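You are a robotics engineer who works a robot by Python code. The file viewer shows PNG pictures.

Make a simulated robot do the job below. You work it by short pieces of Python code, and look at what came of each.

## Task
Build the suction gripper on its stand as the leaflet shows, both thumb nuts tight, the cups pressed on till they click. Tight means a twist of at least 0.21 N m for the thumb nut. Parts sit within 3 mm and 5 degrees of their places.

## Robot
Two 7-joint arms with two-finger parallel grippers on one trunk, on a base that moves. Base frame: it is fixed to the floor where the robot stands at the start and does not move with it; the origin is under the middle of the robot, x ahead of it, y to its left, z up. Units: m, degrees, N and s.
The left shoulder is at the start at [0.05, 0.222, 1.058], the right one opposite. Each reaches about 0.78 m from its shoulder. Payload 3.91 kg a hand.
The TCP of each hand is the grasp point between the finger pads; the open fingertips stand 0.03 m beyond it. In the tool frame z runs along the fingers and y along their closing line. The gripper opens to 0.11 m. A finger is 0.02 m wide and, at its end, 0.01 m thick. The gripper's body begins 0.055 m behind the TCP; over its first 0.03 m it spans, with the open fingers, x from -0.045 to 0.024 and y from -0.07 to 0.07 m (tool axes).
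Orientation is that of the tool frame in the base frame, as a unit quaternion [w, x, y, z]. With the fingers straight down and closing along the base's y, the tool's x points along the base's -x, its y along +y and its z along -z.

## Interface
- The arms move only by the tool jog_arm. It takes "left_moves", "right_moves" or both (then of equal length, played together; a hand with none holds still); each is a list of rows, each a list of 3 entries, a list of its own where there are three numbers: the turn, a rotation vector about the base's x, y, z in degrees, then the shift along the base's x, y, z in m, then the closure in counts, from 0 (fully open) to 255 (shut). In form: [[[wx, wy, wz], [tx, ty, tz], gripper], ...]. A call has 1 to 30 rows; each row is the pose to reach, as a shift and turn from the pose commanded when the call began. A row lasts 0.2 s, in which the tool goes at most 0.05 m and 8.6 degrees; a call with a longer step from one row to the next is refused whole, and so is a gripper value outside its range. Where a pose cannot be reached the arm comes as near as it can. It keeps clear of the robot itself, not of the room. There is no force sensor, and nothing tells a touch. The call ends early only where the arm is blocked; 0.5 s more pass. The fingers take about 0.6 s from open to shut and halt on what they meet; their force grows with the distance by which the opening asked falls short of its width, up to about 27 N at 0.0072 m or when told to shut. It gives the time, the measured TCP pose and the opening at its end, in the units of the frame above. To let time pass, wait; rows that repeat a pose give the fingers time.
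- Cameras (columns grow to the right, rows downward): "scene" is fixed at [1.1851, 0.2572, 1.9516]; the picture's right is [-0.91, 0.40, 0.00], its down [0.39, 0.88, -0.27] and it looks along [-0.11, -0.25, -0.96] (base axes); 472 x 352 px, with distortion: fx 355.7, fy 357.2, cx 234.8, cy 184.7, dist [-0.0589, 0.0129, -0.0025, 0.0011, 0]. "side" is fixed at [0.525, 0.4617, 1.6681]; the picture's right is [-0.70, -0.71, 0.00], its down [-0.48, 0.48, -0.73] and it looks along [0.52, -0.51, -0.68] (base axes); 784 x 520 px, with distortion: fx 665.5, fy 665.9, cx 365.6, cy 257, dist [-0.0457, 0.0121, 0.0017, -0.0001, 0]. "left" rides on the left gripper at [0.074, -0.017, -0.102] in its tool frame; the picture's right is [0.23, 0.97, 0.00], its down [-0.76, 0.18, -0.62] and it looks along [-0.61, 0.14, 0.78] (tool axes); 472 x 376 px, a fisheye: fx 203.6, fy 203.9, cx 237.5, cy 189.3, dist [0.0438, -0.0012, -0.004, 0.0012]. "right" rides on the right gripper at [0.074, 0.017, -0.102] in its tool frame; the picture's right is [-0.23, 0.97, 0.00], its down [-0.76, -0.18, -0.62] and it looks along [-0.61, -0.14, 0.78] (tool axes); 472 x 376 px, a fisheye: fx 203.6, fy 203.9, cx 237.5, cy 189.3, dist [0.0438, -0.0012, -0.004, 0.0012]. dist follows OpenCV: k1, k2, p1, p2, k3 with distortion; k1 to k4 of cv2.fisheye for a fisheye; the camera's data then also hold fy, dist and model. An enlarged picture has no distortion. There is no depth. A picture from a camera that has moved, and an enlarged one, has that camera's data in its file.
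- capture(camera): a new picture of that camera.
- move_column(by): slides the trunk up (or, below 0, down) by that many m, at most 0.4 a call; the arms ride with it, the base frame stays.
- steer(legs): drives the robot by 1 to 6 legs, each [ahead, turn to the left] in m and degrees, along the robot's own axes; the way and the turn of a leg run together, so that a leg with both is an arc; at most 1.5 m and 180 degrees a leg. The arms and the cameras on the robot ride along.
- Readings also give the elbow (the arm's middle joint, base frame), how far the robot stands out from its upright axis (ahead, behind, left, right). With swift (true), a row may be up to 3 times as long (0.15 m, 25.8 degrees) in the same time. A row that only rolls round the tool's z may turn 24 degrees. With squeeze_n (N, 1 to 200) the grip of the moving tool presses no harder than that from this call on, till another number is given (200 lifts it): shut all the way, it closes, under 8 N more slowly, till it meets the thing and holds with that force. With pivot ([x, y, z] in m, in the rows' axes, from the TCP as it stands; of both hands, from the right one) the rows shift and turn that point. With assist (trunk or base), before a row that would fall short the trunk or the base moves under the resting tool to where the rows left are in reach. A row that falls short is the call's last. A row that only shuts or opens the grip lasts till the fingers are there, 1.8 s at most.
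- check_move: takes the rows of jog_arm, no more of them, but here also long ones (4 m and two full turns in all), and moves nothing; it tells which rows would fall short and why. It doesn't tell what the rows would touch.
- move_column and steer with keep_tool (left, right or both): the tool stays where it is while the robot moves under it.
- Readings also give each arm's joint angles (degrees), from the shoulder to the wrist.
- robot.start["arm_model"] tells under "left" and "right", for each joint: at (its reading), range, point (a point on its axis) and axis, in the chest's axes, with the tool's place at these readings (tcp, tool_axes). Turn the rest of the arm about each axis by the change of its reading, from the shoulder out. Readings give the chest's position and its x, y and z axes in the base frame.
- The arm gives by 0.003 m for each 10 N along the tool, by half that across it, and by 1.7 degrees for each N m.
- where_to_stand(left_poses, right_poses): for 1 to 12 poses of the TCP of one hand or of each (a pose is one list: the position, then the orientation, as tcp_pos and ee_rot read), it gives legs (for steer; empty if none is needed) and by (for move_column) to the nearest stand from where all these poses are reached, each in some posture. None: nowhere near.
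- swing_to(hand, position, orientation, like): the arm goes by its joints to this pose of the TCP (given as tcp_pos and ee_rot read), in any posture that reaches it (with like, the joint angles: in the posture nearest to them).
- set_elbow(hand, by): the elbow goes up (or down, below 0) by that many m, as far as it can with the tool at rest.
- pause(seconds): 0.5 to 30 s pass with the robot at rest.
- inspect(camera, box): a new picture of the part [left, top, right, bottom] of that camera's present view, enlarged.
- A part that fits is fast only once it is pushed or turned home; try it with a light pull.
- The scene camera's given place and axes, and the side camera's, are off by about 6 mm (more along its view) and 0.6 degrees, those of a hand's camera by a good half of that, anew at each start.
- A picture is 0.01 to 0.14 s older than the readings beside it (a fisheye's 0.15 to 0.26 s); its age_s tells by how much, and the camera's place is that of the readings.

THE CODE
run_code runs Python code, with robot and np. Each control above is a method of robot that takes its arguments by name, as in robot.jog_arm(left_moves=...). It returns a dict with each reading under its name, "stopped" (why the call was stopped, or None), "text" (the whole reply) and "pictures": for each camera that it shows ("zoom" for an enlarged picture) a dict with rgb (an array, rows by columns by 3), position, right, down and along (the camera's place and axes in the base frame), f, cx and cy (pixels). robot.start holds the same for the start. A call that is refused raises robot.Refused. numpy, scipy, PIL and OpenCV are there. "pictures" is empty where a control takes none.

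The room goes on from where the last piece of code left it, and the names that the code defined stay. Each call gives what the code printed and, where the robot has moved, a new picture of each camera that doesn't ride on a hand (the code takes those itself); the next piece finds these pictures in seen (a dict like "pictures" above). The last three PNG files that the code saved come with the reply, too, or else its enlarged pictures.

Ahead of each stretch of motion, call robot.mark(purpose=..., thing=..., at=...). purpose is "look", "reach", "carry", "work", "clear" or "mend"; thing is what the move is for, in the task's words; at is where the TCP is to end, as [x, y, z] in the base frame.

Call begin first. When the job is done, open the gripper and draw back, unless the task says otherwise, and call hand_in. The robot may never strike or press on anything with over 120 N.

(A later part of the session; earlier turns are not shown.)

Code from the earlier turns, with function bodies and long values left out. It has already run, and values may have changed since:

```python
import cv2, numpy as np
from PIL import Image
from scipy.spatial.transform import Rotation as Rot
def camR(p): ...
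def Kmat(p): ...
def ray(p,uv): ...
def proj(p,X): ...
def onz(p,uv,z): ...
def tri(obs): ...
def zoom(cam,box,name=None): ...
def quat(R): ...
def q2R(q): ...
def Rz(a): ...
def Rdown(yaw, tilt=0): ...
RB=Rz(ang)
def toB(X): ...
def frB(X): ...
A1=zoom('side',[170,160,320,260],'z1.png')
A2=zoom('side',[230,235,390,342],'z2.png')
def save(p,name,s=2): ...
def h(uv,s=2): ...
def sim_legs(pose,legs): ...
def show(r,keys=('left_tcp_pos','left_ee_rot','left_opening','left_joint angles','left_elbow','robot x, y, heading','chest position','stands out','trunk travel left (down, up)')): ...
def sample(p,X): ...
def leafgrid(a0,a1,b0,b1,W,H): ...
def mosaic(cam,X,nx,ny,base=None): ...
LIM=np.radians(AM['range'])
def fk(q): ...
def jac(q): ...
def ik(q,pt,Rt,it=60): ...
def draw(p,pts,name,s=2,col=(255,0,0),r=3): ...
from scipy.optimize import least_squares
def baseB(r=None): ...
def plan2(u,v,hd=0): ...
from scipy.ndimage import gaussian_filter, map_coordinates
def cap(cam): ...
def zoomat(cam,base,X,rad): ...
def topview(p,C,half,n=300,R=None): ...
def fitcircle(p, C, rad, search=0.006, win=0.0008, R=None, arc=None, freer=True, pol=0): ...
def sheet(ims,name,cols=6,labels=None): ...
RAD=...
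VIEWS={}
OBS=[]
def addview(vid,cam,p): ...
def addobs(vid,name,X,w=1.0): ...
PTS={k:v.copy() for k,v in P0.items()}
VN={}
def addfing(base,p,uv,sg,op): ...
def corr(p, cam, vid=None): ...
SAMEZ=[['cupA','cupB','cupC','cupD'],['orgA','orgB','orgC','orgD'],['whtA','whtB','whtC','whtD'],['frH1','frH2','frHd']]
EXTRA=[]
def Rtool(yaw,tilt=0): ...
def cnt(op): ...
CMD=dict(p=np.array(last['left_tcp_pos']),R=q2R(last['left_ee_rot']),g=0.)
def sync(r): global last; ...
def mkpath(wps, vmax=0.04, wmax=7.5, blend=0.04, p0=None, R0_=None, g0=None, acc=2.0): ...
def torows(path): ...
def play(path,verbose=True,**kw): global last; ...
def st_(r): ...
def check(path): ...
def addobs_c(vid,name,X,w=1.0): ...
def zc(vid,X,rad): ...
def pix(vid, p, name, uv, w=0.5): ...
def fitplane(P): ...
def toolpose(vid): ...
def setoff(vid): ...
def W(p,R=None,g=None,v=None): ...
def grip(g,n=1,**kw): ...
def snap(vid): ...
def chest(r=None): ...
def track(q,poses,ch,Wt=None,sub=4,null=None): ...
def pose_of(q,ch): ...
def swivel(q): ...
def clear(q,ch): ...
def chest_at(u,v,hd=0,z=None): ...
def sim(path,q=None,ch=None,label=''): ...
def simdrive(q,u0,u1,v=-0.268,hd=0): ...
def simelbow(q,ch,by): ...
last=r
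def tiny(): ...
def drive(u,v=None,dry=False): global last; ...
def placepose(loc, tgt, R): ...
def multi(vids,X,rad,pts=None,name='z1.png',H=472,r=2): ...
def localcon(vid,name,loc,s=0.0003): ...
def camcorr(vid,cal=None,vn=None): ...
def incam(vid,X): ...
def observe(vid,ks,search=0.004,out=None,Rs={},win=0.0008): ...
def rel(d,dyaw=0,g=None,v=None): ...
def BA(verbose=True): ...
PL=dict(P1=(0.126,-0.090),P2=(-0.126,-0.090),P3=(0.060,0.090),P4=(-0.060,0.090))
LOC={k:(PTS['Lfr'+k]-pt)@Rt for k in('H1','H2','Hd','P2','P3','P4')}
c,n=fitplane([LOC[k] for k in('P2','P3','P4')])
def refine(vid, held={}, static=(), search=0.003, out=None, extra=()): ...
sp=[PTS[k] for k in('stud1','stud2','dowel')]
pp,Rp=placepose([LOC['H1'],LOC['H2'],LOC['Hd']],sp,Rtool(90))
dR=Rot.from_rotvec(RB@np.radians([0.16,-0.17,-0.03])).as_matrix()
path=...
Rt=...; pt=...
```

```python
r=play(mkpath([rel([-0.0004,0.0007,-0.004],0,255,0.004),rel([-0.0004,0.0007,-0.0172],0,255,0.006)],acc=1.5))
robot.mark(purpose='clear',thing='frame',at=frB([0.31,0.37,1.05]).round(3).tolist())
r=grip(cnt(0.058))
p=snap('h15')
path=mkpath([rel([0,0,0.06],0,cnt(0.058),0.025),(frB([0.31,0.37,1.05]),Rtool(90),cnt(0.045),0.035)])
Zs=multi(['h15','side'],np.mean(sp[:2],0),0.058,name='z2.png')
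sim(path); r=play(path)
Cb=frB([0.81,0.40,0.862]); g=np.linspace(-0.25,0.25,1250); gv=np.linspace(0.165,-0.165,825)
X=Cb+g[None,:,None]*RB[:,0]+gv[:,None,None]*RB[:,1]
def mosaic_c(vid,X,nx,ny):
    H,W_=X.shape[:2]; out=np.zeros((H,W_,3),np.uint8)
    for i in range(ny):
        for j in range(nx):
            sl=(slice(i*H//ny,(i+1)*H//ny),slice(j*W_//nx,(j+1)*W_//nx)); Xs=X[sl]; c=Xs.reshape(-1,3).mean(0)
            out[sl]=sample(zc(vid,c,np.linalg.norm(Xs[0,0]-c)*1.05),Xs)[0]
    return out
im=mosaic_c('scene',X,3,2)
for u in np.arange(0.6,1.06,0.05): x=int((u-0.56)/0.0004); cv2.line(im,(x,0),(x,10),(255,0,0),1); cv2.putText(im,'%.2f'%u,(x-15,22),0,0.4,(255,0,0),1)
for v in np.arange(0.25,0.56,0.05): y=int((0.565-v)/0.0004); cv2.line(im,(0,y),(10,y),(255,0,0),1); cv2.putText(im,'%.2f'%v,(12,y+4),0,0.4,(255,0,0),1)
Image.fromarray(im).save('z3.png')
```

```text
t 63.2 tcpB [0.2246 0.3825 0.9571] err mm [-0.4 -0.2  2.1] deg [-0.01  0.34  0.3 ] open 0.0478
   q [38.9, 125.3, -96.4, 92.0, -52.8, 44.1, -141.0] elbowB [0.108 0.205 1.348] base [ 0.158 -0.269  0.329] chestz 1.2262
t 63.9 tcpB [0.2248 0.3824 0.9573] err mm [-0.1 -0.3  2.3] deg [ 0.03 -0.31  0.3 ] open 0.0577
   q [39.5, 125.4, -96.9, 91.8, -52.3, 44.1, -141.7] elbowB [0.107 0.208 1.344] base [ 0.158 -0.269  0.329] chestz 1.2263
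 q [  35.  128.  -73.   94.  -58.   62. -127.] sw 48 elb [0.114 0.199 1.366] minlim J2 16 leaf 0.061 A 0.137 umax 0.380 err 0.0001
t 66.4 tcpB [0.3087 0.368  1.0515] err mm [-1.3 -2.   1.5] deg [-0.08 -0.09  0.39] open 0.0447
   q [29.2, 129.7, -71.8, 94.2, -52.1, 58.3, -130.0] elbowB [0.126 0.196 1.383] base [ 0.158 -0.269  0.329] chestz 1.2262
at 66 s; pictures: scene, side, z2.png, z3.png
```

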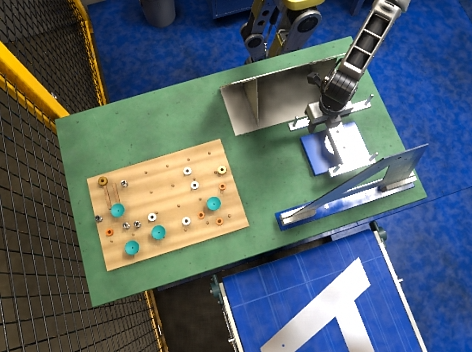

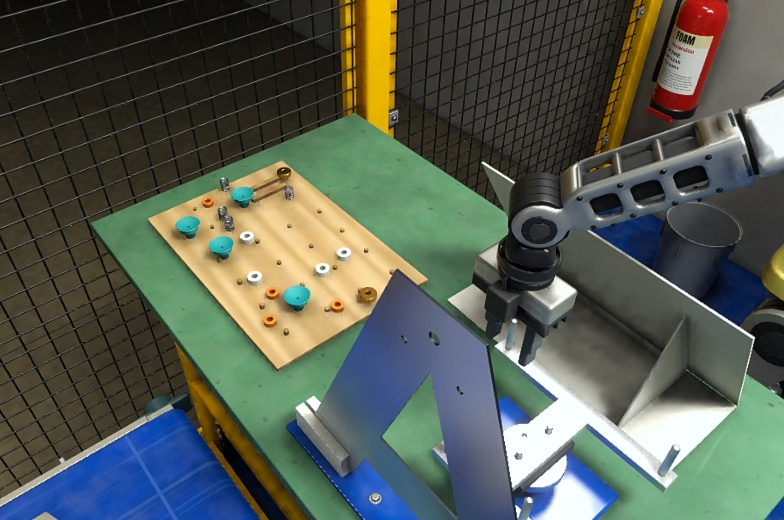

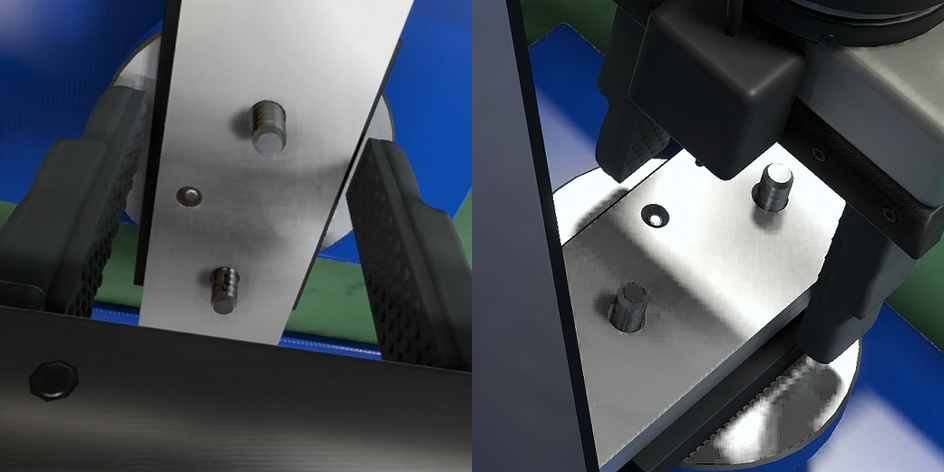

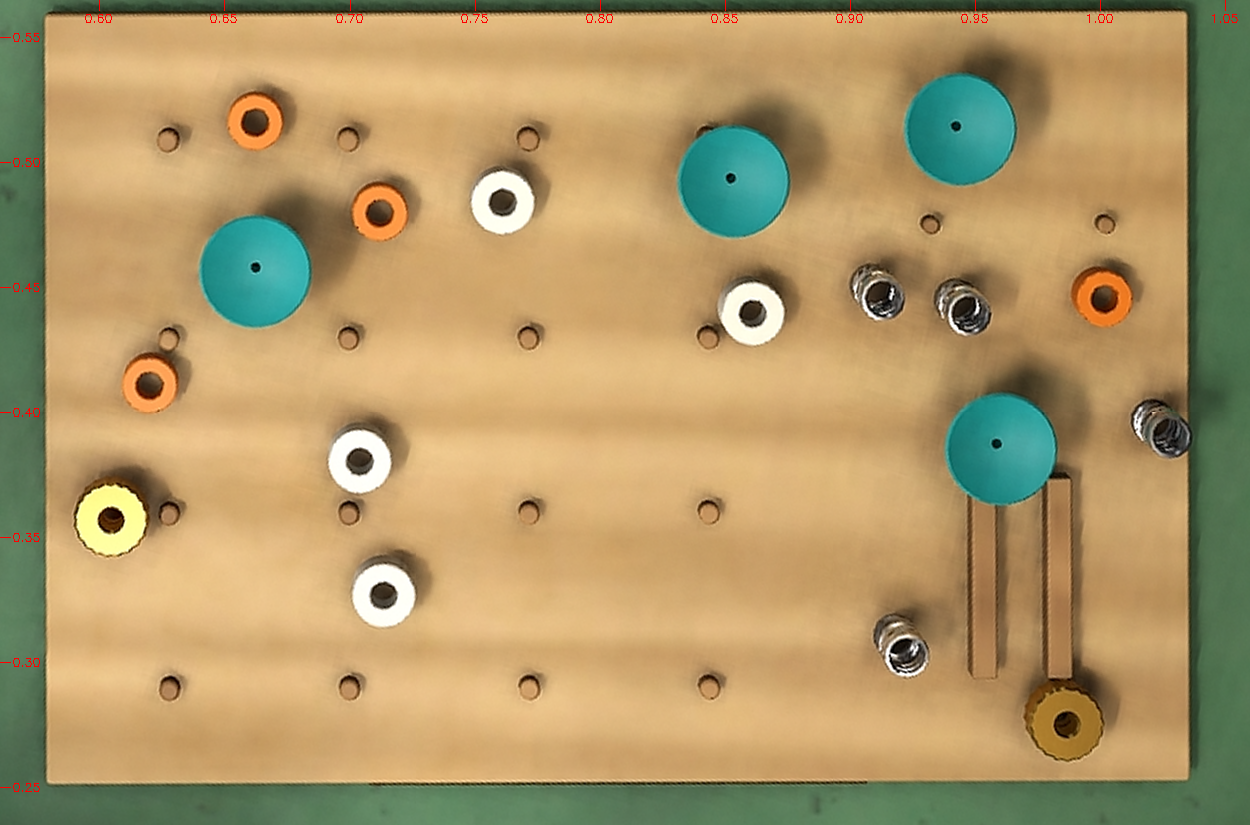

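```python
A1c=corr(A1,'side','side'); A2c=corr(A2,'side','side')
t_=np.linspace(0,2*np.pi,90); circ=np.c_[np.cos(t_),np.sin(t_),0*t_]
def zbottom(p,C,r,vpix): return least_squares(lambda z:proj(p,np.r_[C[:2],z[0]]+r*circ)[:,1].max()-vpix,[C[2]-0.01]).x[0]
def radius(p,C,wpix): return wpix/2*((C-p['position'])@p['along'])/p['f']
for k,p_,w,vb in [('whtC',A2c,71,206),('orgD',A2c,65,377),('nutB',A2c,88,330),('sprA',A1c,48,210),('sprD',A1c,53,373),('cupA',A1c,47,251),('cupB',A1c,52,410)]:
    r_=radius(p_,PTS[k],w); print(k,toB(PTS[k]),'r %.4f'%r_,'bottom %.4f'%zbottom(p_,PTS[k],r_,vb))
cs=(PTS['stud1']+PTS['stud2'])/2
for k,v in PL.items(): PTS[k]=np.r_[(cs+RB@[v[0],v[1],0])[:2],0.9925]; RAD[k]=0.0032
observe('side',['P2','P4'],search=0.003,win=0.0005,out='z1.png'); observe('scene',['P1','P2','P3','P4'],search=0.003,win=0.0005,out='z2.png')
p=snap('h16'); observe('h16',['P1','P2','stud1','stud2'],search=0.003,win=0.0005,out='z3.png')
SAMEZ.append(['P1','P2','P3','P4'])
BA(False)
for k in list(PL)+['stud1','stud2']: print(k,toB(PTS[k]))
```

```text
whtC [0.7038 0.3821 0.8679] r 0.0127 bottom 0.8575
orgD [0.6197 0.4119 0.866 ] r 0.0110 bottom 0.8578
nutB [0.6049 0.3597 0.8715] r 0.0151 bottom 0.8631
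sprA [0.9177 0.3103 0.8815] r 0.0091 bottom 0.8588
sprD [0.9085 0.4502 0.8818] r 0.0095 bottom 0.8586
cupA [0.9543 0.3921 0.8857] r 0.0088 bottom 0.8566
cupB [0.9382 0.5174 0.8857] r 0.0092 bottom 0.8570
left [ 1.1 -2.4  6.5] [-0.2   0.16  0.31] +- [0.2 0.4 0.9] fing [29.96  9.61  0.77]
P1 [0.3494 0.3093 0.9912]
P2 [0.0989 0.3082 0.9912]
P3 [0.2834 0.4894 0.9912]
P4 [0.1631 0.4887 0.9911]
stud1 [0.2235 0.371  0.9459]
stud2 [0.2234 0.427  0.9458]
at 66 s; pictures: z1.png, z2.png, z3.png
```

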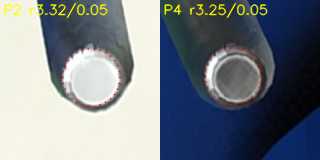

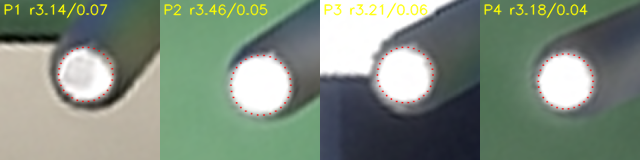

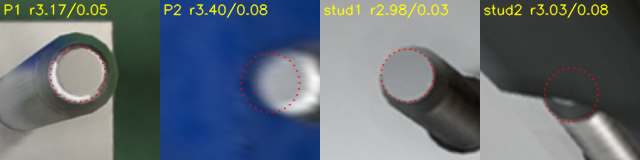

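```python
OBS[:]=[o for o in OBS if not(o[0]=='h16' and o[1] in('P2','stud2'))]
NV=[20]
def look():
    NV[0]+=1; vid='h%d'%NV[0]; snap(vid); return vid
def yawof(R):
    x=-(RB.T@R)[:,0]; return np.degrees(np.arctan2(x[1],x[0]))
def go(wps,minclear=0.015,verbose=False,**kw):
    path=mkpath(wps,**kw); ch=chest(); Q=track(np.radians(last['left_joint angles']),path,ch,[4,4,2,2,1,1,1]); c=[clear(x,ch) for x in Q]
    err=max(np.linalg.norm(pose_of(x,ch)[0]-w[0])+0.1*Rot.from_matrix(pose_of(x,ch)[1]@w[1].T).magnitude() for x,w in zip(Q,path))
    m=np.degrees(np.minimum(Q-LIM[:,0],LIM[:,1]-Q)).min(0); cl=[min(x['leaf'] for x in c),min(x['A'] for x in c),max(x['umax'] for x in c)]
    ok=cl[0]>minclear and cl[1]>0.004 and cl[2]<1.108 and err<0.002
    if verbose or not ok or m.min()<4: print('sim rows',len(path),'q',np.degrees(Q[-1]).round(0),'J%d %.0f'%(m.argmin()+1,m.min()),np.round(cl,3),'err %.4f'%err)
    assert ok,'path refused by own check'
    return play(path)
robot.mark(purpose='reach',thing='thumb nut',at=(PTS['nutB']+[0,0,0.022]).round(3).tolist())
r=drive(0.455)
r=go([(PTS['nutB']+[0,0,0.06],Rtool(179),cnt(0.042))],verbose=True)
v=look(); RAD['nut']=0.0053
pt,Rt=refine(v,static=['nutB','orgD','whtD','whtC','cupD'],out='z2.png')
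Zs=multi([v,'side'],PTS['nutB'],0.035)
```

```text
drive 0.297 turn 0.0 clear [0.061 0.151 0.666]
t 68.7 tcpB [0.607  0.3655 1.0503] err mm [ 0.6 -0.5  0.1] deg [-0.07  0.02  0.02] open 0.0447
   q [29.2, 129.7, -71.8, 94.2, -52.1, 58.3, -130.0] elbowB [0.421 0.193 1.381] base [ 0.446 -0.27  -0.871] chestz 1.2256
sim rows 14 q [ 18. 117. -78.  92. -50.  39. -41.] J2 18 [0.09 0.18 0.71] err 0.0000
t 72.0 tcpB [0.6063 0.3583 0.9313] err mm [ 1.4 -1.5 -0.3] deg [-0.11 -0.12 -0.11] open 0.0429
   q [5.4, 118.6, -72.8, 92.5, -37.9, 34.2, -48.9] elbowB [0.496 0.221 1.351] base [ 0.447 -0.27  -0.871] chestz 1.2256
refine [ 1.3  0.7 -1. ] [ 0.02 -0.03  0.05] {'nutB': 0.18, 'orgD': 0.06, 'whtD': 0.09, 'whtC': 0.1, 'cupD': 0.26}
at 72 s; pictures: scene, side, z2.png, z1.png
```

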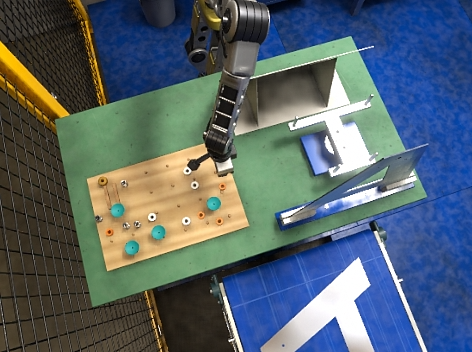

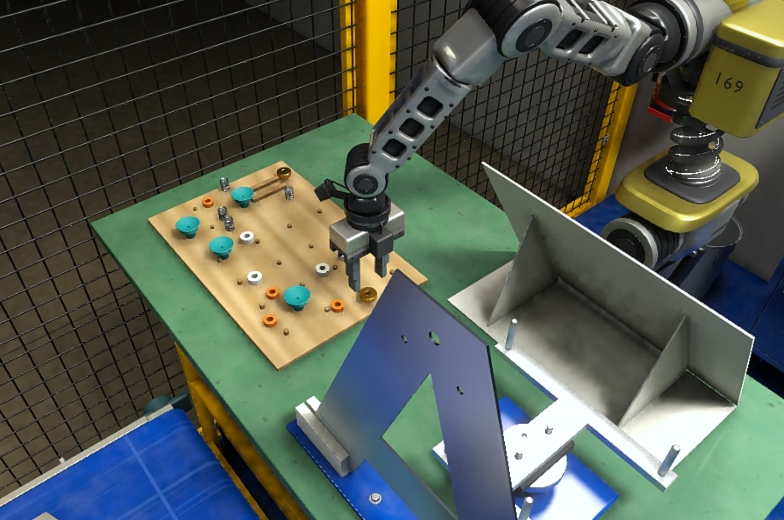

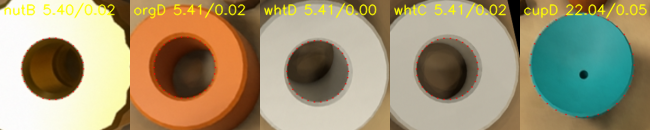

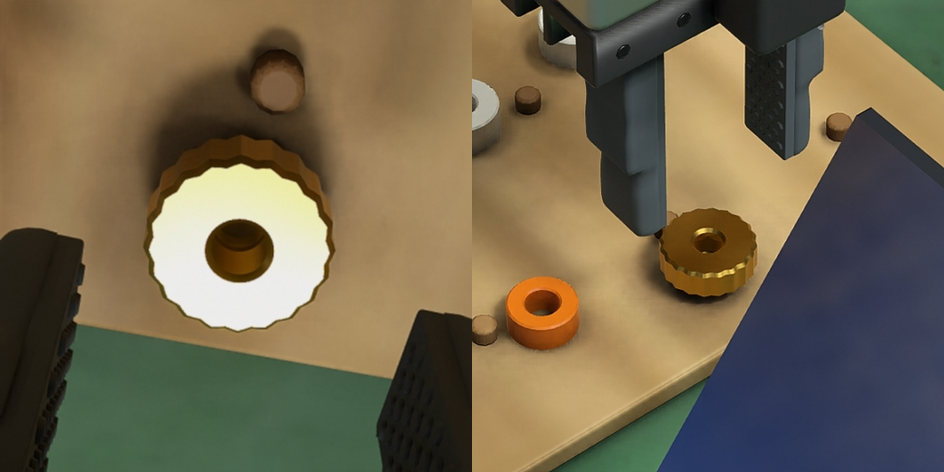

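```python
def pickat(name,R,depth,op):
    pg=PTS[name]+[0,0,0.03-depth]
    go([W(pg,R,cnt(op),0.012)],acc=1.6); return grip(255)
setoff(v)
r=pickat('nutB',Rtool(179),0.0100,0.040)
def inhand(vid,rad,z,search=0.003,side=False,out=None,xy=(0,0)):
    # centre of the held part's top circle in the tool frame, given its height z there
    p,R=toolpose(vid); X=p+R@np.array([xy[0],xy[1],z]); zz=zc(vid,X,rad+0.012)
    C,r_,e,vis=fitcircle(zz,X,rad,search=search); loc=(C-p)@R; ims=[vis]
    print('inhand',(loc*1e3).round(2),'r %.2f e %.2f'%(r_*1e3,e*1e3))
    if out: sheet(ims,out,1)
    return loc,r_
v=look(); pt,Rt=refine(v,static=['orgD','whtD','whtC'])
loc,r_=inhand(v,0.0054,(PTS['nutB']-pt)@Rt[:,2])
robot.mark(purpose='carry',thing='thumb nut',at=(PTS['stud1']+[0,0,0.035]).round(3).tolist())
r=go([rel([0,0,0.025],0,255,0.015),(frB([0.60,0.375,1.06]),Rtool(270),255,0.03)])
v=look(); loc2,r_=inhand(v,0.0054,loc[2])
Zs=multi([v,'side'],toolpose(v)[0]+toolpose(v)[1]@loc,0.035,[toolpose(v)[0]+toolpose(v)[1]@loc])
```

```text
off mm [-1.3 -0.4  0.6] [ 0.23  0.05 -0.02]
t 73.4 tcpB [0.6034 0.358  0.8923] err mm [-0.2 -1.4  0.1] deg [ 0.01 -0.26 -0.09] open 0.0399
   q [3.0, 112.9, -72.6, 90.1, -39.9, 30.1, -47.5] elbowB [0.504 0.233 1.324] base [ 0.447 -0.27  -0.871] chestz 1.2256
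t 74.1 tcpB [0.6038 0.3578 0.892 ] err mm [ 0.2 -1.6 -0.2] deg [-0.   -0.03 -0.09] open 0.0281
   q [2.5, 112.9, -72.1, 90.1, -40.3, 30.1, -46.9] elbowB [0.506 0.232 1.322] base [ 0.447 -0.27  -0.871] chestz 1.2256
refine [ 1.5  1.6 -0.4] [ 0.02 -0.01  0.01] {'orgD': 0.01, 'whtD': 0.08, 'whtC': 0.03}
inhand [-0.41  0.08 20.66] r 5.40 e 0.02
t 78.3 tcpB [0.5997 0.3723 1.06  ] err mm [-0.3 -2.7  0. ] deg [-0.01  0.16  0.23] open 0.0
   q [-9.0, 139.2, -72.9, 92.4, -3.3, 46.2, 16.0] elbowB [0.54  0.159 1.435] base [ 0.447 -0.27  -0.871] chestz 1.226
inhand [-1.52 -3.03 20.67] r 5.60 e 0.21
at 78 s; pictures: scene, side, z1.png
```

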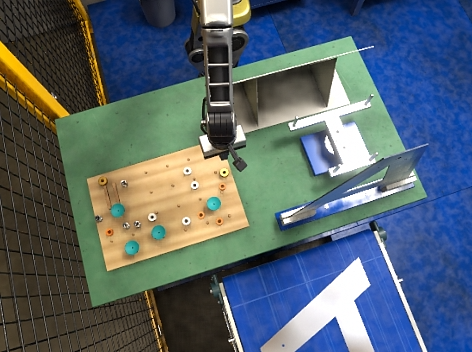

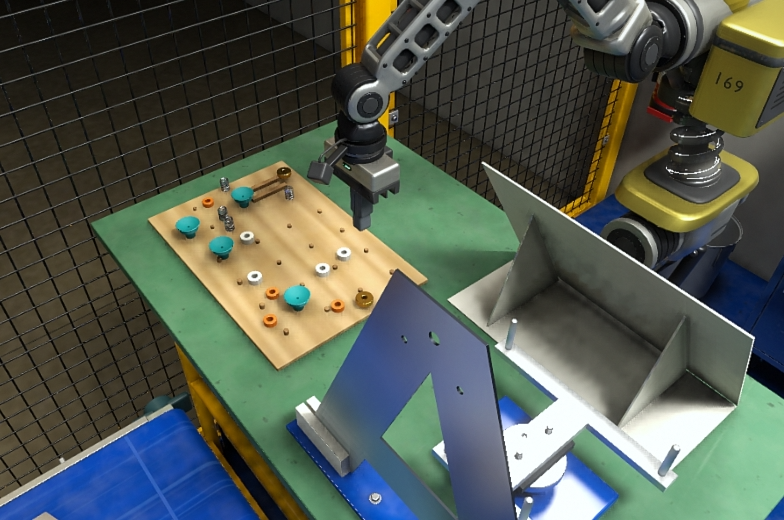

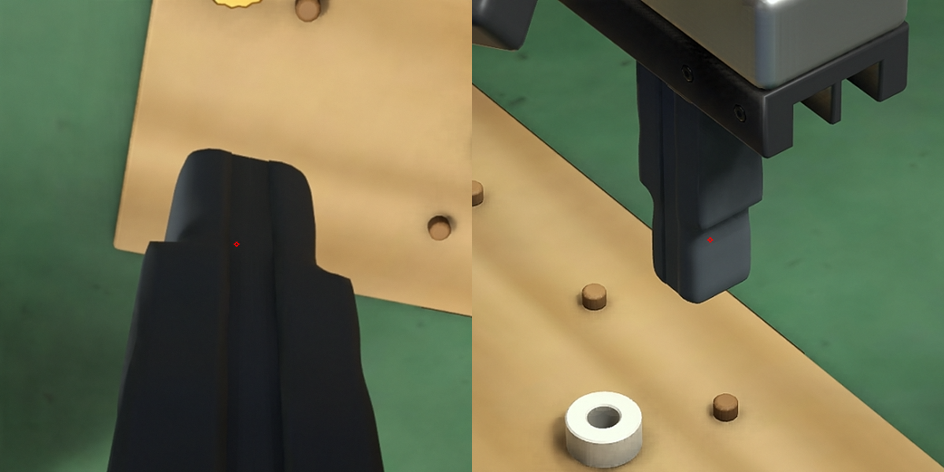

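```python
Zs=multi([v,'side','scene'],PTS['nutB']+RB@[0,0.008,0],0.033,[PTS['nutB']])
vg='h%d'%(NV[0]-1); pg_=VIEWS[vg]['pic']
im=cv2.resize(pg_['rgb'][100:250,150:330],None,fx=4,fy=4,interpolation=cv2.INTER_CUBIC); Image.fromarray(im).save('z2.png')
```

```text
at 78 s; pictures: z1.png, z2.png
```

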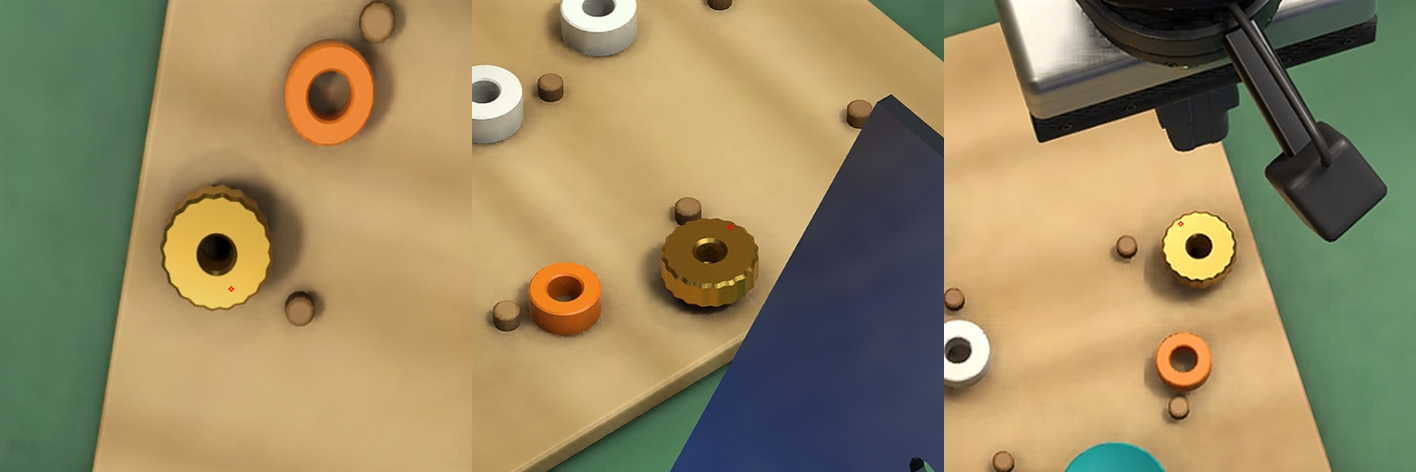

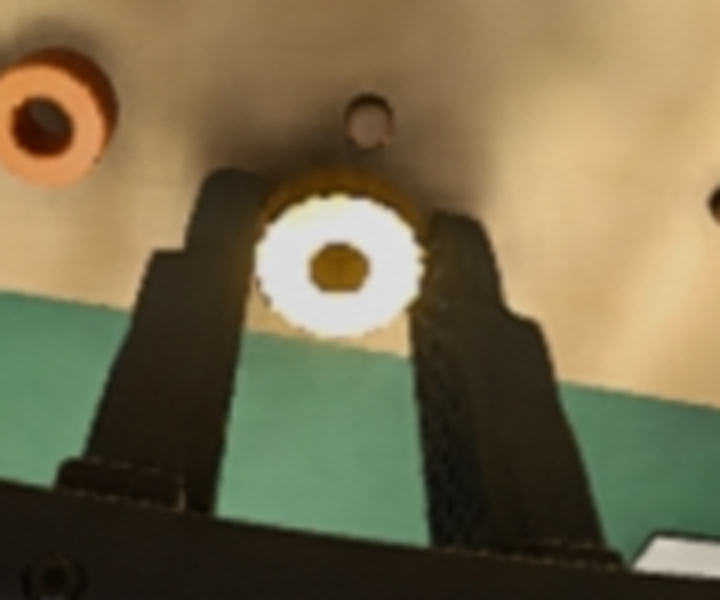

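```python
def relocate(name,guess,cams,search=0.006,z=None):
    rad=RAD.get(name,RAD.get(name[:3])); obs=[]
    for c in cams:
        zz=zc(c,guess,rad+0.015); C,r_,e,vis=fitcircle(zz,guess,rad,search=search); print(' ',c,toB(C),round(r_*1e3,2),round(e*1e3,2))
        if e<0.0002: obs.append((zz,proj(zz,C)))
    X,res=tri(obs); print(name,toB(X),res*1e3); return X
OBS[:]=[o for o in OBS if o[1]!='nutB']
refine(v,static=['orgD','whtD','whtC','cupD'])
PTS['nutB']=relocate('nutB',PTS['nutB']+RB@[-0.005,0.010,0],[v,'side','scene'])
robot.mark(purpose='mend',thing='thumb nut',at=(PTS['nutB']+[0,0,0.017]).round(3).tolist())
r=go([(PTS['nutB']+[0,0,0.058],Rtool(355),cnt(0.040))],verbose=True)
v=look(); pt,Rt=refine(v,static=['nutB','orgD','whtD','whtC','cupD']); setoff(v)
go([W(PTS['nutB']+[0,0,0.03-0.0128],Rtool(355),cnt(0.039),0.012)],acc=1.6)
r=grip(255,squeeze_n=14)
v=look(); pt,Rt=refine(v,static=['orgD','whtD','whtC']); loc,r_=inhand(v,0.0054,(PTS['nutB']-pt)@Rt[:,2])
r=go([rel([0,0,0.012],0,255,0.008)],acc=1.5)
v=look(); loc2,r_=inhand(v,0.0054,loc[2])
pt,Rt=toolpose(v); Zs=multi([v,'side'],pt+Rt@loc,0.03,[pt+Rt@loc])
```

```text
refine [ 1.4  2.9 -0.6] [ 0.06 -0.03  0.04] {'orgD': 0.24, 'whtD': 0.14, 'whtC': 0.07, 'cupD': 0.21}
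  h23 [0.6007 0.3708 0.8716] 5.35 0.02
  side [0.601  0.3708 0.8716] 5.38 0.02
  scene [0.6007 0.3709 0.8716] 5.35 0.02
nutB [0.6008 0.3709 0.8718] [0.0531 0.0317 0.0406]
sim rows 14 q [-28. 124. -64.  90.  12.  31.  90.] J2 8 [0.092 0.178 0.683] err 0.0000
t 81.6 tcpB [0.6005 0.3692 0.9291] err mm [-0.3 -1.7 -0.7] deg [-0.12  0.11  0.21] open 0.0404
   q [-36.7, 126.9, -62.9, 89.8, 26.2, 32.8, 79.8] elbowB [0.608 0.197 1.352] base [ 0.447 -0.27  -0.871] chestz 1.226
refine [-0.6  1.1 -0.2] [ 0.01  0.01 -0.03] {'nutB': 0.29, 'whtC': 0.3, 'cupD': 0.03}
off mm [2.3 0.3 1.4] [-0.07 -0.08 -0.24]
t 83.1 tcpB [0.6009 0.3699 0.8916] err mm [-2.2 -1.3  1.2] deg [ 0.07  0.31 -0.01] open 0.0398
   q [-41.9, 121.4, -56.6, 86.3, 24.6, 29.4, 80.7] elbowB [0.608 0.215 1.322] base [ 0.447 -0.27  -0.871] chestz 1.226
t 83.8 tcpB [0.601  0.3701 0.8915] err mm [-2.1 -1.1  1.1] deg [ 0.07  0.2  -0.01] open 0.029
   q [-41.9, 121.4, -56.6, 86.2, 24.6, 29.4, 80.7] elbowB [0.608 0.215 1.322] base [ 0.447 -0.27  -0.871] chestz 1.226
refine [ 2.6 -0.2 -4.2] [-0.04 -0.03  0.11] {'orgD': 0.74, 'whtD': 0.93}
inhand [ 1.43 -0.44 14.56] r 5.18 e 0.03
t 85.0 tcpB [0.6023 0.3707 0.903 ] err mm [-0.8 -0.4  0.6] deg [ 0.07  0.31 -0.01] open 0.029
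   q [-40.4, 123.1, -58.4, 87.2, 24.9, 30.4, 80.6] elbowB [0.608 0.212 1.332] base [ 0.447 -0.27  -0.871] chestz 1.226
inhand [ 1.43 -0.45 14.56] r 5.18 e 0.03
at 85 s; pictures: scene, side, z1.png
```

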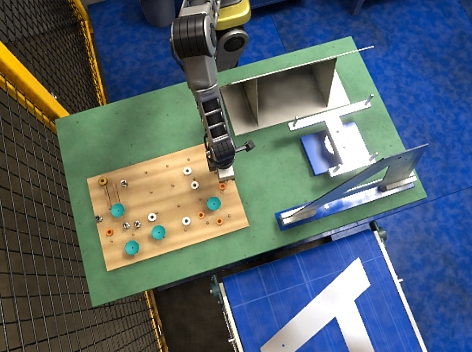

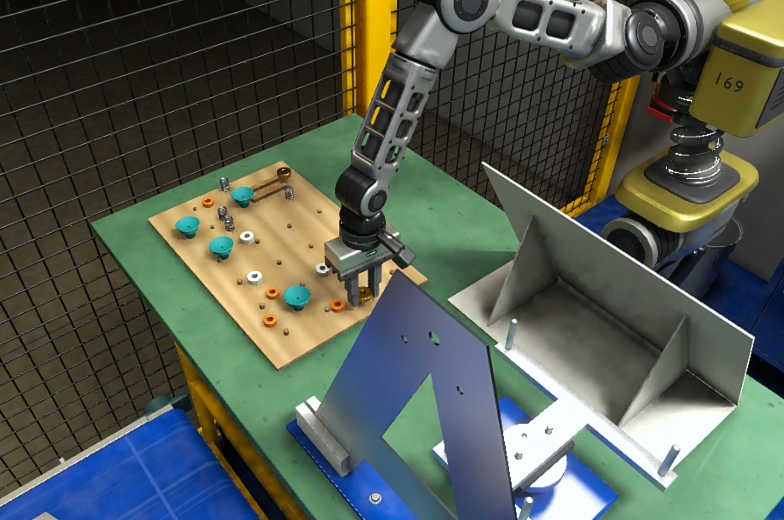

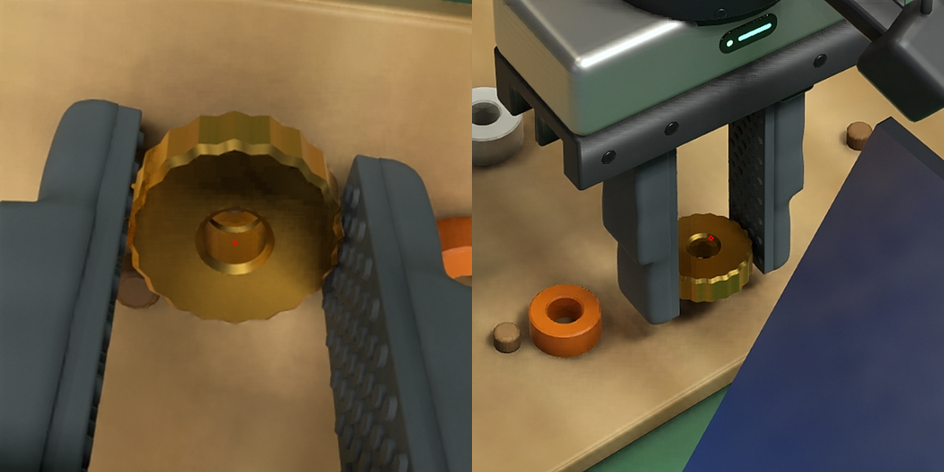

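```python
def inhand2(vid,rad,z,search=0.003,out=None):
    p,R=toolpose(vid); X=p+R@np.array([0,0,z]); zz=zc(vid,X,rad+0.012); pos=zz['position']
    C,r_,e,vis=fitcircle(zz,X,rad,search=search)
    X=pos+(C-pos)*rad/r_; C,r_,e,vis=fitcircle(zz,X,rad,search=0.001); X=pos+(C-pos)*rad/r_
    loc=(X-p)@R; print('inhand',(loc*1e3).round(2),'e %.2f'%(e*1e3))
    if out: sheet([vis],out,1)
    return loc
loc=inhand2(v,0.00538,0.018)
robot.mark(purpose='carry',thing='thumb nut',at=(PTS['stud1']+[0,0,0.035]).round(3).tolist())
r=go([(frB([0.60,0.375,1.06]),Rtool(360),255,0.025)]); assert r['left_opening']>0.025
v=look(); loc=inhand2(v,0.00538,0.018)
r=drive(0.15); assert r['left_opening']>0.025
v=look(); loc=inhand2(v,0.00538,0.018)
pt,Rt=refine(v,dict(nut=(loc,0.00538,['side','scene'])),static=['stud1','stud2','P1','P3','P4'],out='z2.png')
save(VIEWS[v]['pic'],'l.png',1.5)
```

```text
inhand [-1.45  0.11 19.13] e 0.02
sim rows 9 q [-31. 144. -77.  92.  30.  51.  82.] J2 3 [0.102 0.18  0.681] err 0.0001
t 87.2 tcpB [0.5989 0.373  1.0623] err mm [-1.1 -2.   2.3] deg [ 0.01 -0.11 -0.19] open 0.029
   q [-29.3, 143.8, -76.9, 92.2, 28.0, 50.3, 83.0] elbowB [0.618 0.141 1.423] base [ 0.447 -0.27  -0.871] chestz 1.2257
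inhand [-1.15  0.04 18.71] e 0.02
drive -0.297 turn 0.9 clear [0.089 0.116 0.669]
t 89.5 tcpB [0.2852 0.3768 1.062 ] err mm [ 0.6 -0.  -0.2] deg [-0.02  0.02  0.04] open 0.029
   q [-29.3, 143.9, -77.0, 92.4, 28.0, 50.2, 82.9] elbowB [0.305 0.144 1.424] base [ 0.139 -0.264 -0.371] chestz 1.2238
inhand [-1.06  0.01 18.6 ] e 0.00
refine [-0.1  1.6 -0.9] [-0.05 -0.04 -0.03] {'nutside': 0.14, 'nutscene': 0.7, 'stud2': 0.34, 'P1': 0.39, 'P3': 0.69, 'P4': 0.46}
at 90 s; pictures: scene, side, z2.png, l.png
```

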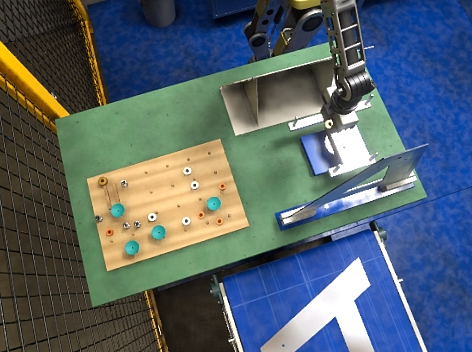

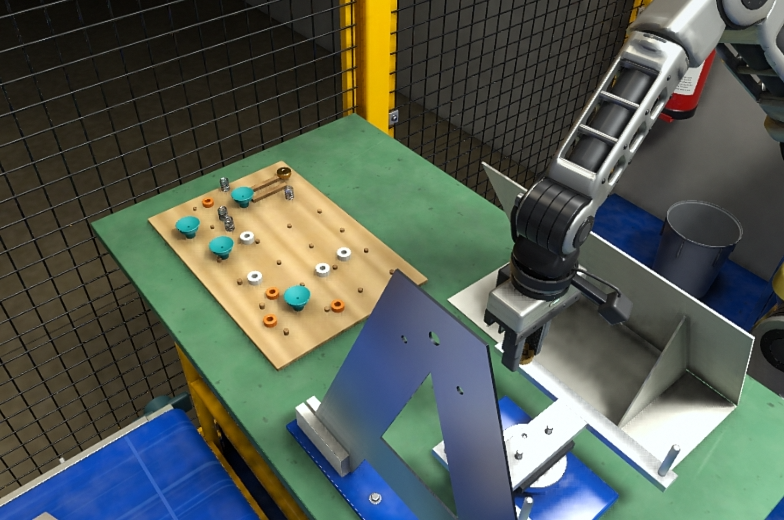

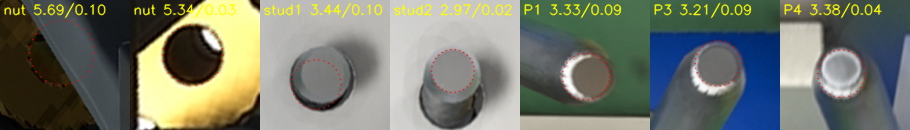

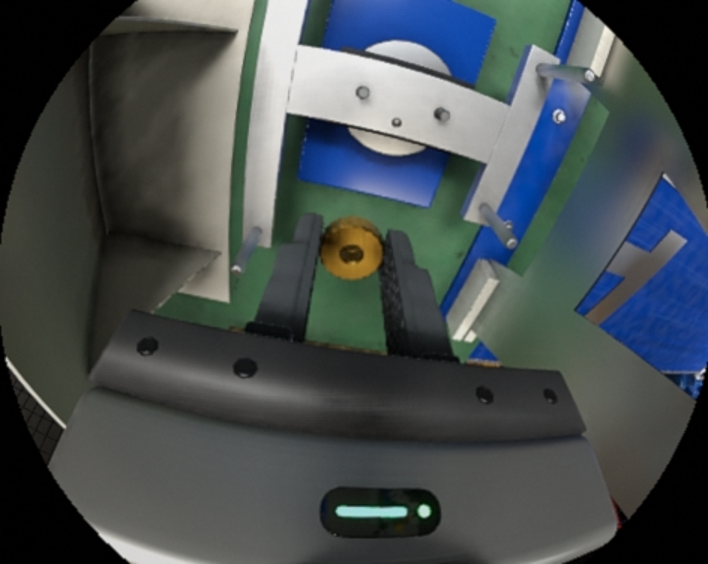

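```python
loc=np.array([-0.00115,0.00004,0.0187]); setoff(v)
Rp=Rtool(410); pp=PTS['stud1']+[0,0,0.0152+0.004]-Rp@loc
r=go([W(pp+[0,0,0.03],Rtool(400),255,0.025),W(pp,Rp,255,0.012)],verbose=True)
v=look(); l_=inhand2(v,0.00538,0.0187)
pt,Rt=refine(v,dict(nut=(loc,0.00538,['side','scene'])),static=['stud2','P1','P2','P3','P4'],out='z2.png')
print(((pt+Rt@loc-PTS['stud1'])@RB*1e3).round(2))
Zs=multi([v,'side','scene'],PTS['stud1']+[0,0,0.01],0.04,[pt+Rt@loc,PTS['stud1'],PTS['stud2']])
```

```text
off mm [ 0.6 -1.5  0.7] [0.03 0.06 0.08]
sim rows 10 q [-34. 134. -80.  97.  42.  41. 114.] J2 3 [0.054 0.111 0.363] err 0.0001
t 92.4 tcpB [0.2242 0.3672 0.984 ] err mm [ 0.7 -1.5 -0.5] deg [-0.23 -0.17 -0.05] open 0.029
   q [-36.0, 134.2, -79.2, 96.9, 44.3, 42.2, 112.7] elbowB [0.304 0.18  1.381] base [ 0.139 -0.264 -0.371] chestz 1.2238
inhand [-0.96 -0.01 18.44] e 0.02
refine [-1.1 -0.3 -0.2] [ 0.09 -0.02  0.06] {'nutside': 0.25, 'nutscene': 1.1, 'stud2': 3.82, 'P1': 0.59, 'P2': 0.28, 'P3': 1.03, 'P4': 0.71}
[-0.76 -1.28 20.86]
at 92 s; pictures: scene, side, z2.png, z1.png
```

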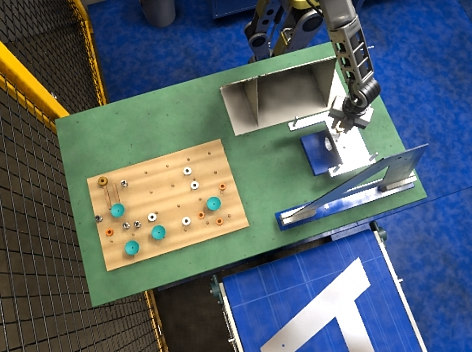

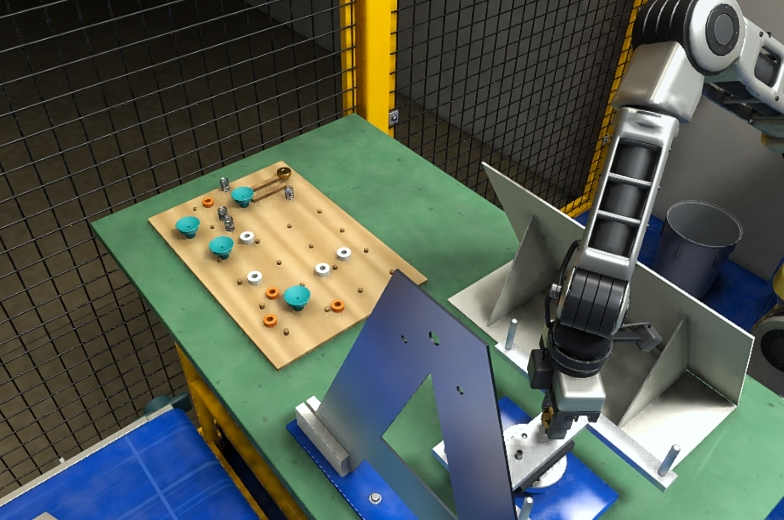

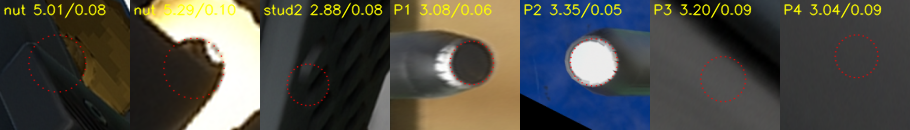

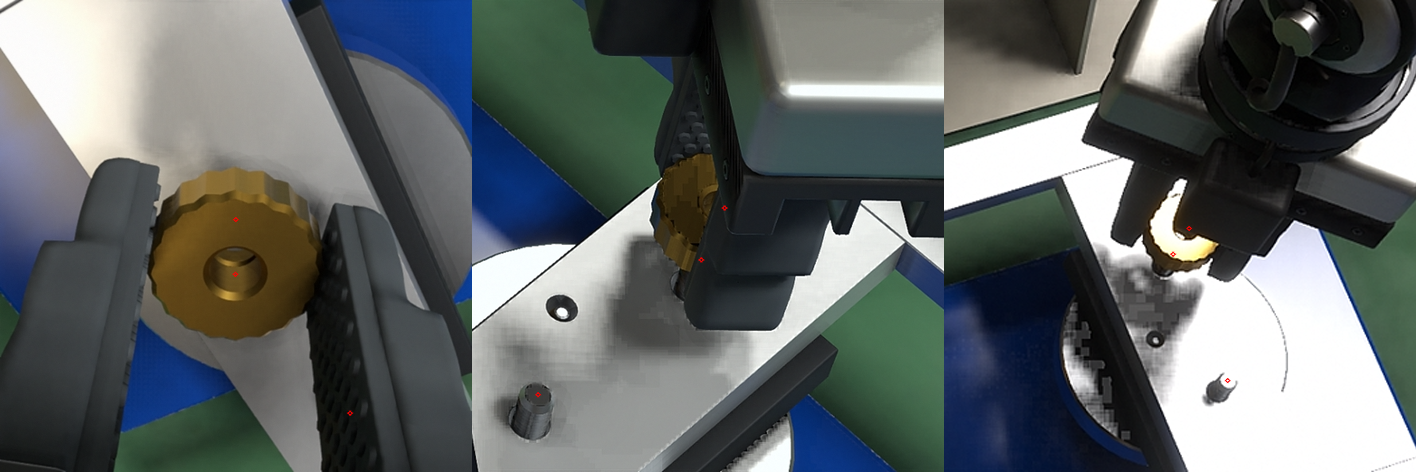

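```python
def hidden(pos,X,vid,op=None,heldr=0,heldz=(0.015,0.035)):
    p,R=toolpose(vid); op=last['left_opening'] if op is None else op
    a=(pos-p)@R; B=(np.atleast_2d(X)-p)@R; L=np.linalg.norm(a-B,axis=1,keepdims=True); s=np.r_[np.arange(0.0015,0.05,0.0005),np.arange(0.05,0.35,0.002)]
    Q=B[:,None]+((a-B)/L)[:,None]*s[None,:,None]; ok=s[None]<L-0.012; x,y,z=Q[...,0],np.abs(Q[...,1]),Q[...,2]
    m=(np.abs(x)<0.0112)&(y>op/2-0.0005)&(y<op/2+np.where(z>0.008,0.0115,0.016))&(z<0.031)&(z>-0.06)
    m|=(np.abs(x)<0.026)&(y<0.068)&(z<-0.052)&(z>-0.112)
    m|=(x<0)&(x>-0.048)&(y<0.022)&(z<-0.052)&(z>-0.112)
    if np.linalg.norm(a)>0.3:
        m|=(np.hypot(x,y)<0.046)&(z<-0.11)&(z>-0.24); m|=(np.linalg.norm(Q-[0.08,-0.018,-0.11],axis=-1)<0.025)
    if heldr: m|=(np.hypot(x,y)<heldr)&(z>heldz[0])&(z<heldz[1])
    return (m&ok).any(1)
def infov(vid,X):
    uv=proj(corr(VIEWS[vid]['pic'],'left',vid),X); return np.hypot(uv[0]-237.5,uv[1]-189.3)<228 and 6<uv[1]<300 and 8<uv[0]<464
def vis_ok(vid,cam,X,rad,**kw):
    pos=camcorr(cam)[0]
    if VIEWS[cam]['cam']=='left' and not infov(cam,X): return False
    return hidden(pos,X+(rad+0.0005)*circ[::6],vid,**kw).mean()<0.15
_refine=refine
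def refine(vid,held={},static=(),heldr=0,heldz=(0.015,0.035),**kw):
    VN.pop(vid,None); p,R=toolpose(vid)
    held={k:(l,r_,[c for c in cams if vis_ok(vid,c,p+R@l,r_)]) for k,(l,r_,cams) in held.items()}
    static=[k for k in static if vis_ok(vid,vid,PTS[k],RAD.get(k,RAD.get(k[:3])),heldr=heldr,heldz=heldz)]
    return _refine(vid,held,static,**kw)
pt,Rt=refine(v,dict(nut=(loc,0.00538,['side','scene'])),static=['stud2','P1','P2','P3','P4'],heldr=0.016,out='z2.png')
print(((pt+Rt@loc-PTS['stud1'])@RB*1e3).round(2), np.degrees(Rot.from_matrix(Rt@Rp.T).as_rotvec()@RB))
# outer rim of the nut as seen by the fixed cameras
ims=[]
for c in('side','scene'):
    X=pt+Rt@loc; im=topview(zc(c,X,0.03),X,0.02,400); cv2.circle(im,(200,200),150,(255,0,0),1,cv2.LINE_AA); cv2.circle(im,(200,200),54,(255,0,0),1,cv2.LINE_AA); ims.append(im)
Image.fromarray(np.hstack(ims)).save('z1.png')
```

```text
refine [0. 0. 0.] [0. 0. 0.] {}
[ 0.42 -1.23 20.93] [-0.0274 -0.1054  0.0336]
at 92 s; pictures: z1.png
```

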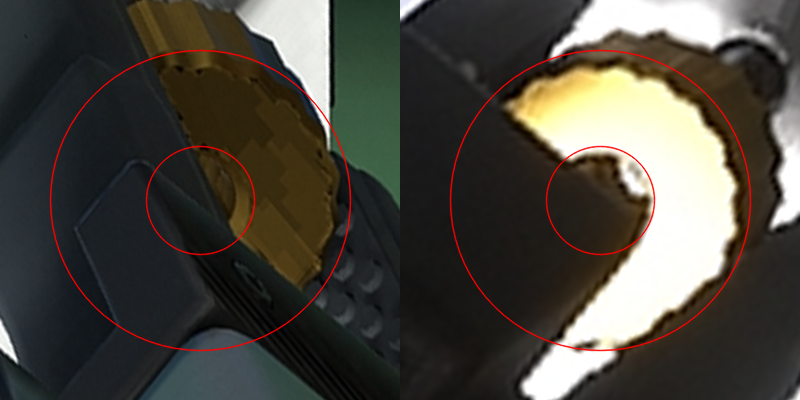

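```python
def infov(vid,X):
    uv=proj(corr(VIEWS[vid]['pic'],'left',vid),X); return np.hypot(uv[0]-237.5,uv[1]-189.3)<242 and 4<uv[1]<300 and 5<uv[0]<467
print([ (k,proj(corr(VIEWS[v]['pic'],'left',v),PTS[k]).round(0)) for k in('P1','P2')])
pt,Rt=_refine(v,{},['P1','P2'],out='z2.png')
print(((pt+Rt@loc-PTS['stud1'])@RB*1e3).round(2))
for k in('P1','P2','P3','P4'):
    for c in('side','scene'):
        if vis_ok(v,c,PTS[k],0.003) and not(c=='side' and k=='P3'):
            C,r_,e,vis=fitcircle(zc(c,PTS[k],0.015),PTS[k],0.0032,search=0.002,win=0.0005); print(k,c,((C-PTS[k])@RB*1e3).round(2),round(r_*1e3,2),round(e*1e3,2))
```

```text
[('P1', array([ 54., 196.])), ('P2', array([414.,   5.]))]
refine [-1.4 -0.3 -0.3] [-0.    0.03  0.01] {'P1': 0.07, 'P2': 0.05}
[-1.09 -1.53 20.58]
P1 side [-0.22 -0.04  0.  ] 3.3 0.06
P1 scene [-0.08  0.19  0.  ] 3.33 0.06
P2 side [-0.01  0.06  0.  ] 3.31 0.05
P3 scene [ 0.04 -0.08  0.  ] 3.28 0.06
P4 side [-0.01 -0.04  0.  ] 3.28 0.05
P4 scene [ 0.18 -0.05  0.  ] 3.19 0.05
at 92 s; pictures: z2.png
```

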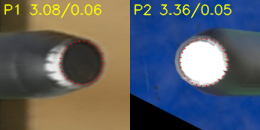

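```python
def edgeprofile(vid,A,B,n,search=0.003,N=25):
    # offsets (along n) of the strongest edge near the line A-B
    A=np.array(A);B=np.array(B); z=zc(vid,(A+B)/2,np.linalg.norm(B-A)/2+0.006); s=np.arange(-search,search,0.00005); t=np.linspace(0,1,N*4)
    X=A+t[:,None,None]*(B-A)+s[None,:,None]*n; im=sample(z,X)[0].astype(float); pr=gaussian_filter(im.mean(0),(2,0)); g=np.linalg.norm(np.gradient(pr,axis=0),axis=1)
    i=g.argmax(); return s[i],g[i]
zf=0.9332; U=RB[:,0]; Vv=RB[:,1]; cs=(PTS['stud1']+PTS['stud2'])/2; cs[2]=zf
def E(du,dv): return cs+U*du+Vv*dv
for c,segs in ((v,[(-0.024,-0.07,-0.055),(0.024,-0.07,-0.055)]),('side',[(0.024,0.02,0.04),(-0.024,0.02,0.04),(-0.024,-0.07,-0.055)]),('scene',[(0.024,0.02,0.04),(0.024,-0.07,-0.055),(-0.024,0.055,0.07)])):
    for du,a_,b_ in segs: print(c,du,a_,np.round(edgeprofile(c,E(du,a_),E(du,b_),U),5))
for c in (v,'side','scene'): print(c,'long bar',np.round(edgeprofile(c,E(-0.07,-0.077),E(-0.04,-0.077),Vv),5),np.round(edgeprofile(c,E(0.04,-0.077),E(0.07,-0.077),Vv),5))
Z=zc(v,E(0,-0.05),0.07); im=topview(Z,E(0,-0.05),0.06,600)
for du in(-0.024,0.024): x=int(300+du/0.0002); cv2.line(im,(x,0),(x,600),(255,0,0),1)
cv2.line(im,(0,435),(600,435),(255,0,0),1); Image.fromarray(im).save('z1.png')
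```

```text
h29 -0.024 -0.07 [ 0.0003 20.7874]
h29 0.024 -0.07 [ 0.0003 33.3177]
side 0.024 0.02 [ 0.0009 14.6905]
side -0.024 0.02 [ 0.0006 24.1706]
side -0.024 -0.07 [ 0.0009 34.3407]
scene 0.024 0.02 [-0.0002 27.9972]
scene 0.024 -0.07 [ 0.0003 26.3065]
scene -0.024 0.055 [-0.0002  0.0593]
h29 long bar [-0.0006 34.0863] [-0.0002 26.9934]
side long bar [-0.0016 29.6443] [0.0022 0.2844]
scene long bar [-0.0016  0.5182] [-0.0006 24.006 ]
at 92 s; pictures: z1.png
```

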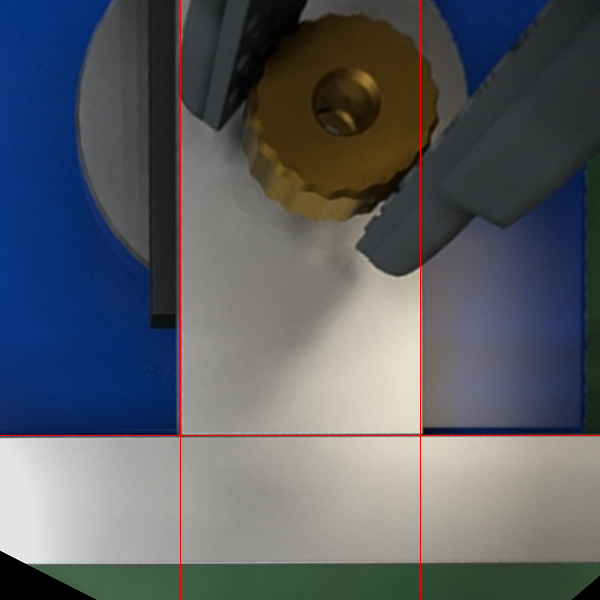

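```python
robot.mark(purpose='work',thing='thumb nut',at=(PTS['stud1']+[0,0,0.022]).round(3).tolist())
z0=CMD['p'][2]-pt[2]
r=go([rel([0.0003,0.0016,-0.002],0,255,0.002),rel([0.0003,0.0016,-0.0086],0,255,0.003)],acc=1.5)
v=look(); l_=inhand2(v,0.00538,0.0187)
pt,Rt=_refine(v,{},['P1','P2'])
print('nut-stud',((pt+Rt@l_-PTS['stud1'])@RB*1e3).round(2),'press mm',(pt[2]+z0-CMD['p'][2])*1e3)
Zs=multi([v,'side','scene'],PTS['stud1']+[0,0,0.005],0.03,[pt+Rt@l_,PTS['stud1']])
```

```text
t 93.6 tcpB [0.2239 0.3706 0.9752] err mm [ 0.2  0.3 -0.7] deg [-0.23 -0.17 -0.05] open 0.029
   q [-36.4, 132.8, -78.3, 95.9, 44.3, 41.5, 112.9] elbowB [0.301 0.183 1.372] base [ 0.139 -0.264 -0.371] chestz 1.2238
inhand [-1.35  0.07 18.98] e 0.02
refine [-0.5  0.3  0.9] [ 0.    0.01 -0.02] {'P1': 0.05, 'P2': 0.07}
nut-stud [-0.37  1.22 12.86] press mm 1.1643060021072626
at 94 s; pictures: scene, side, z1.png
```

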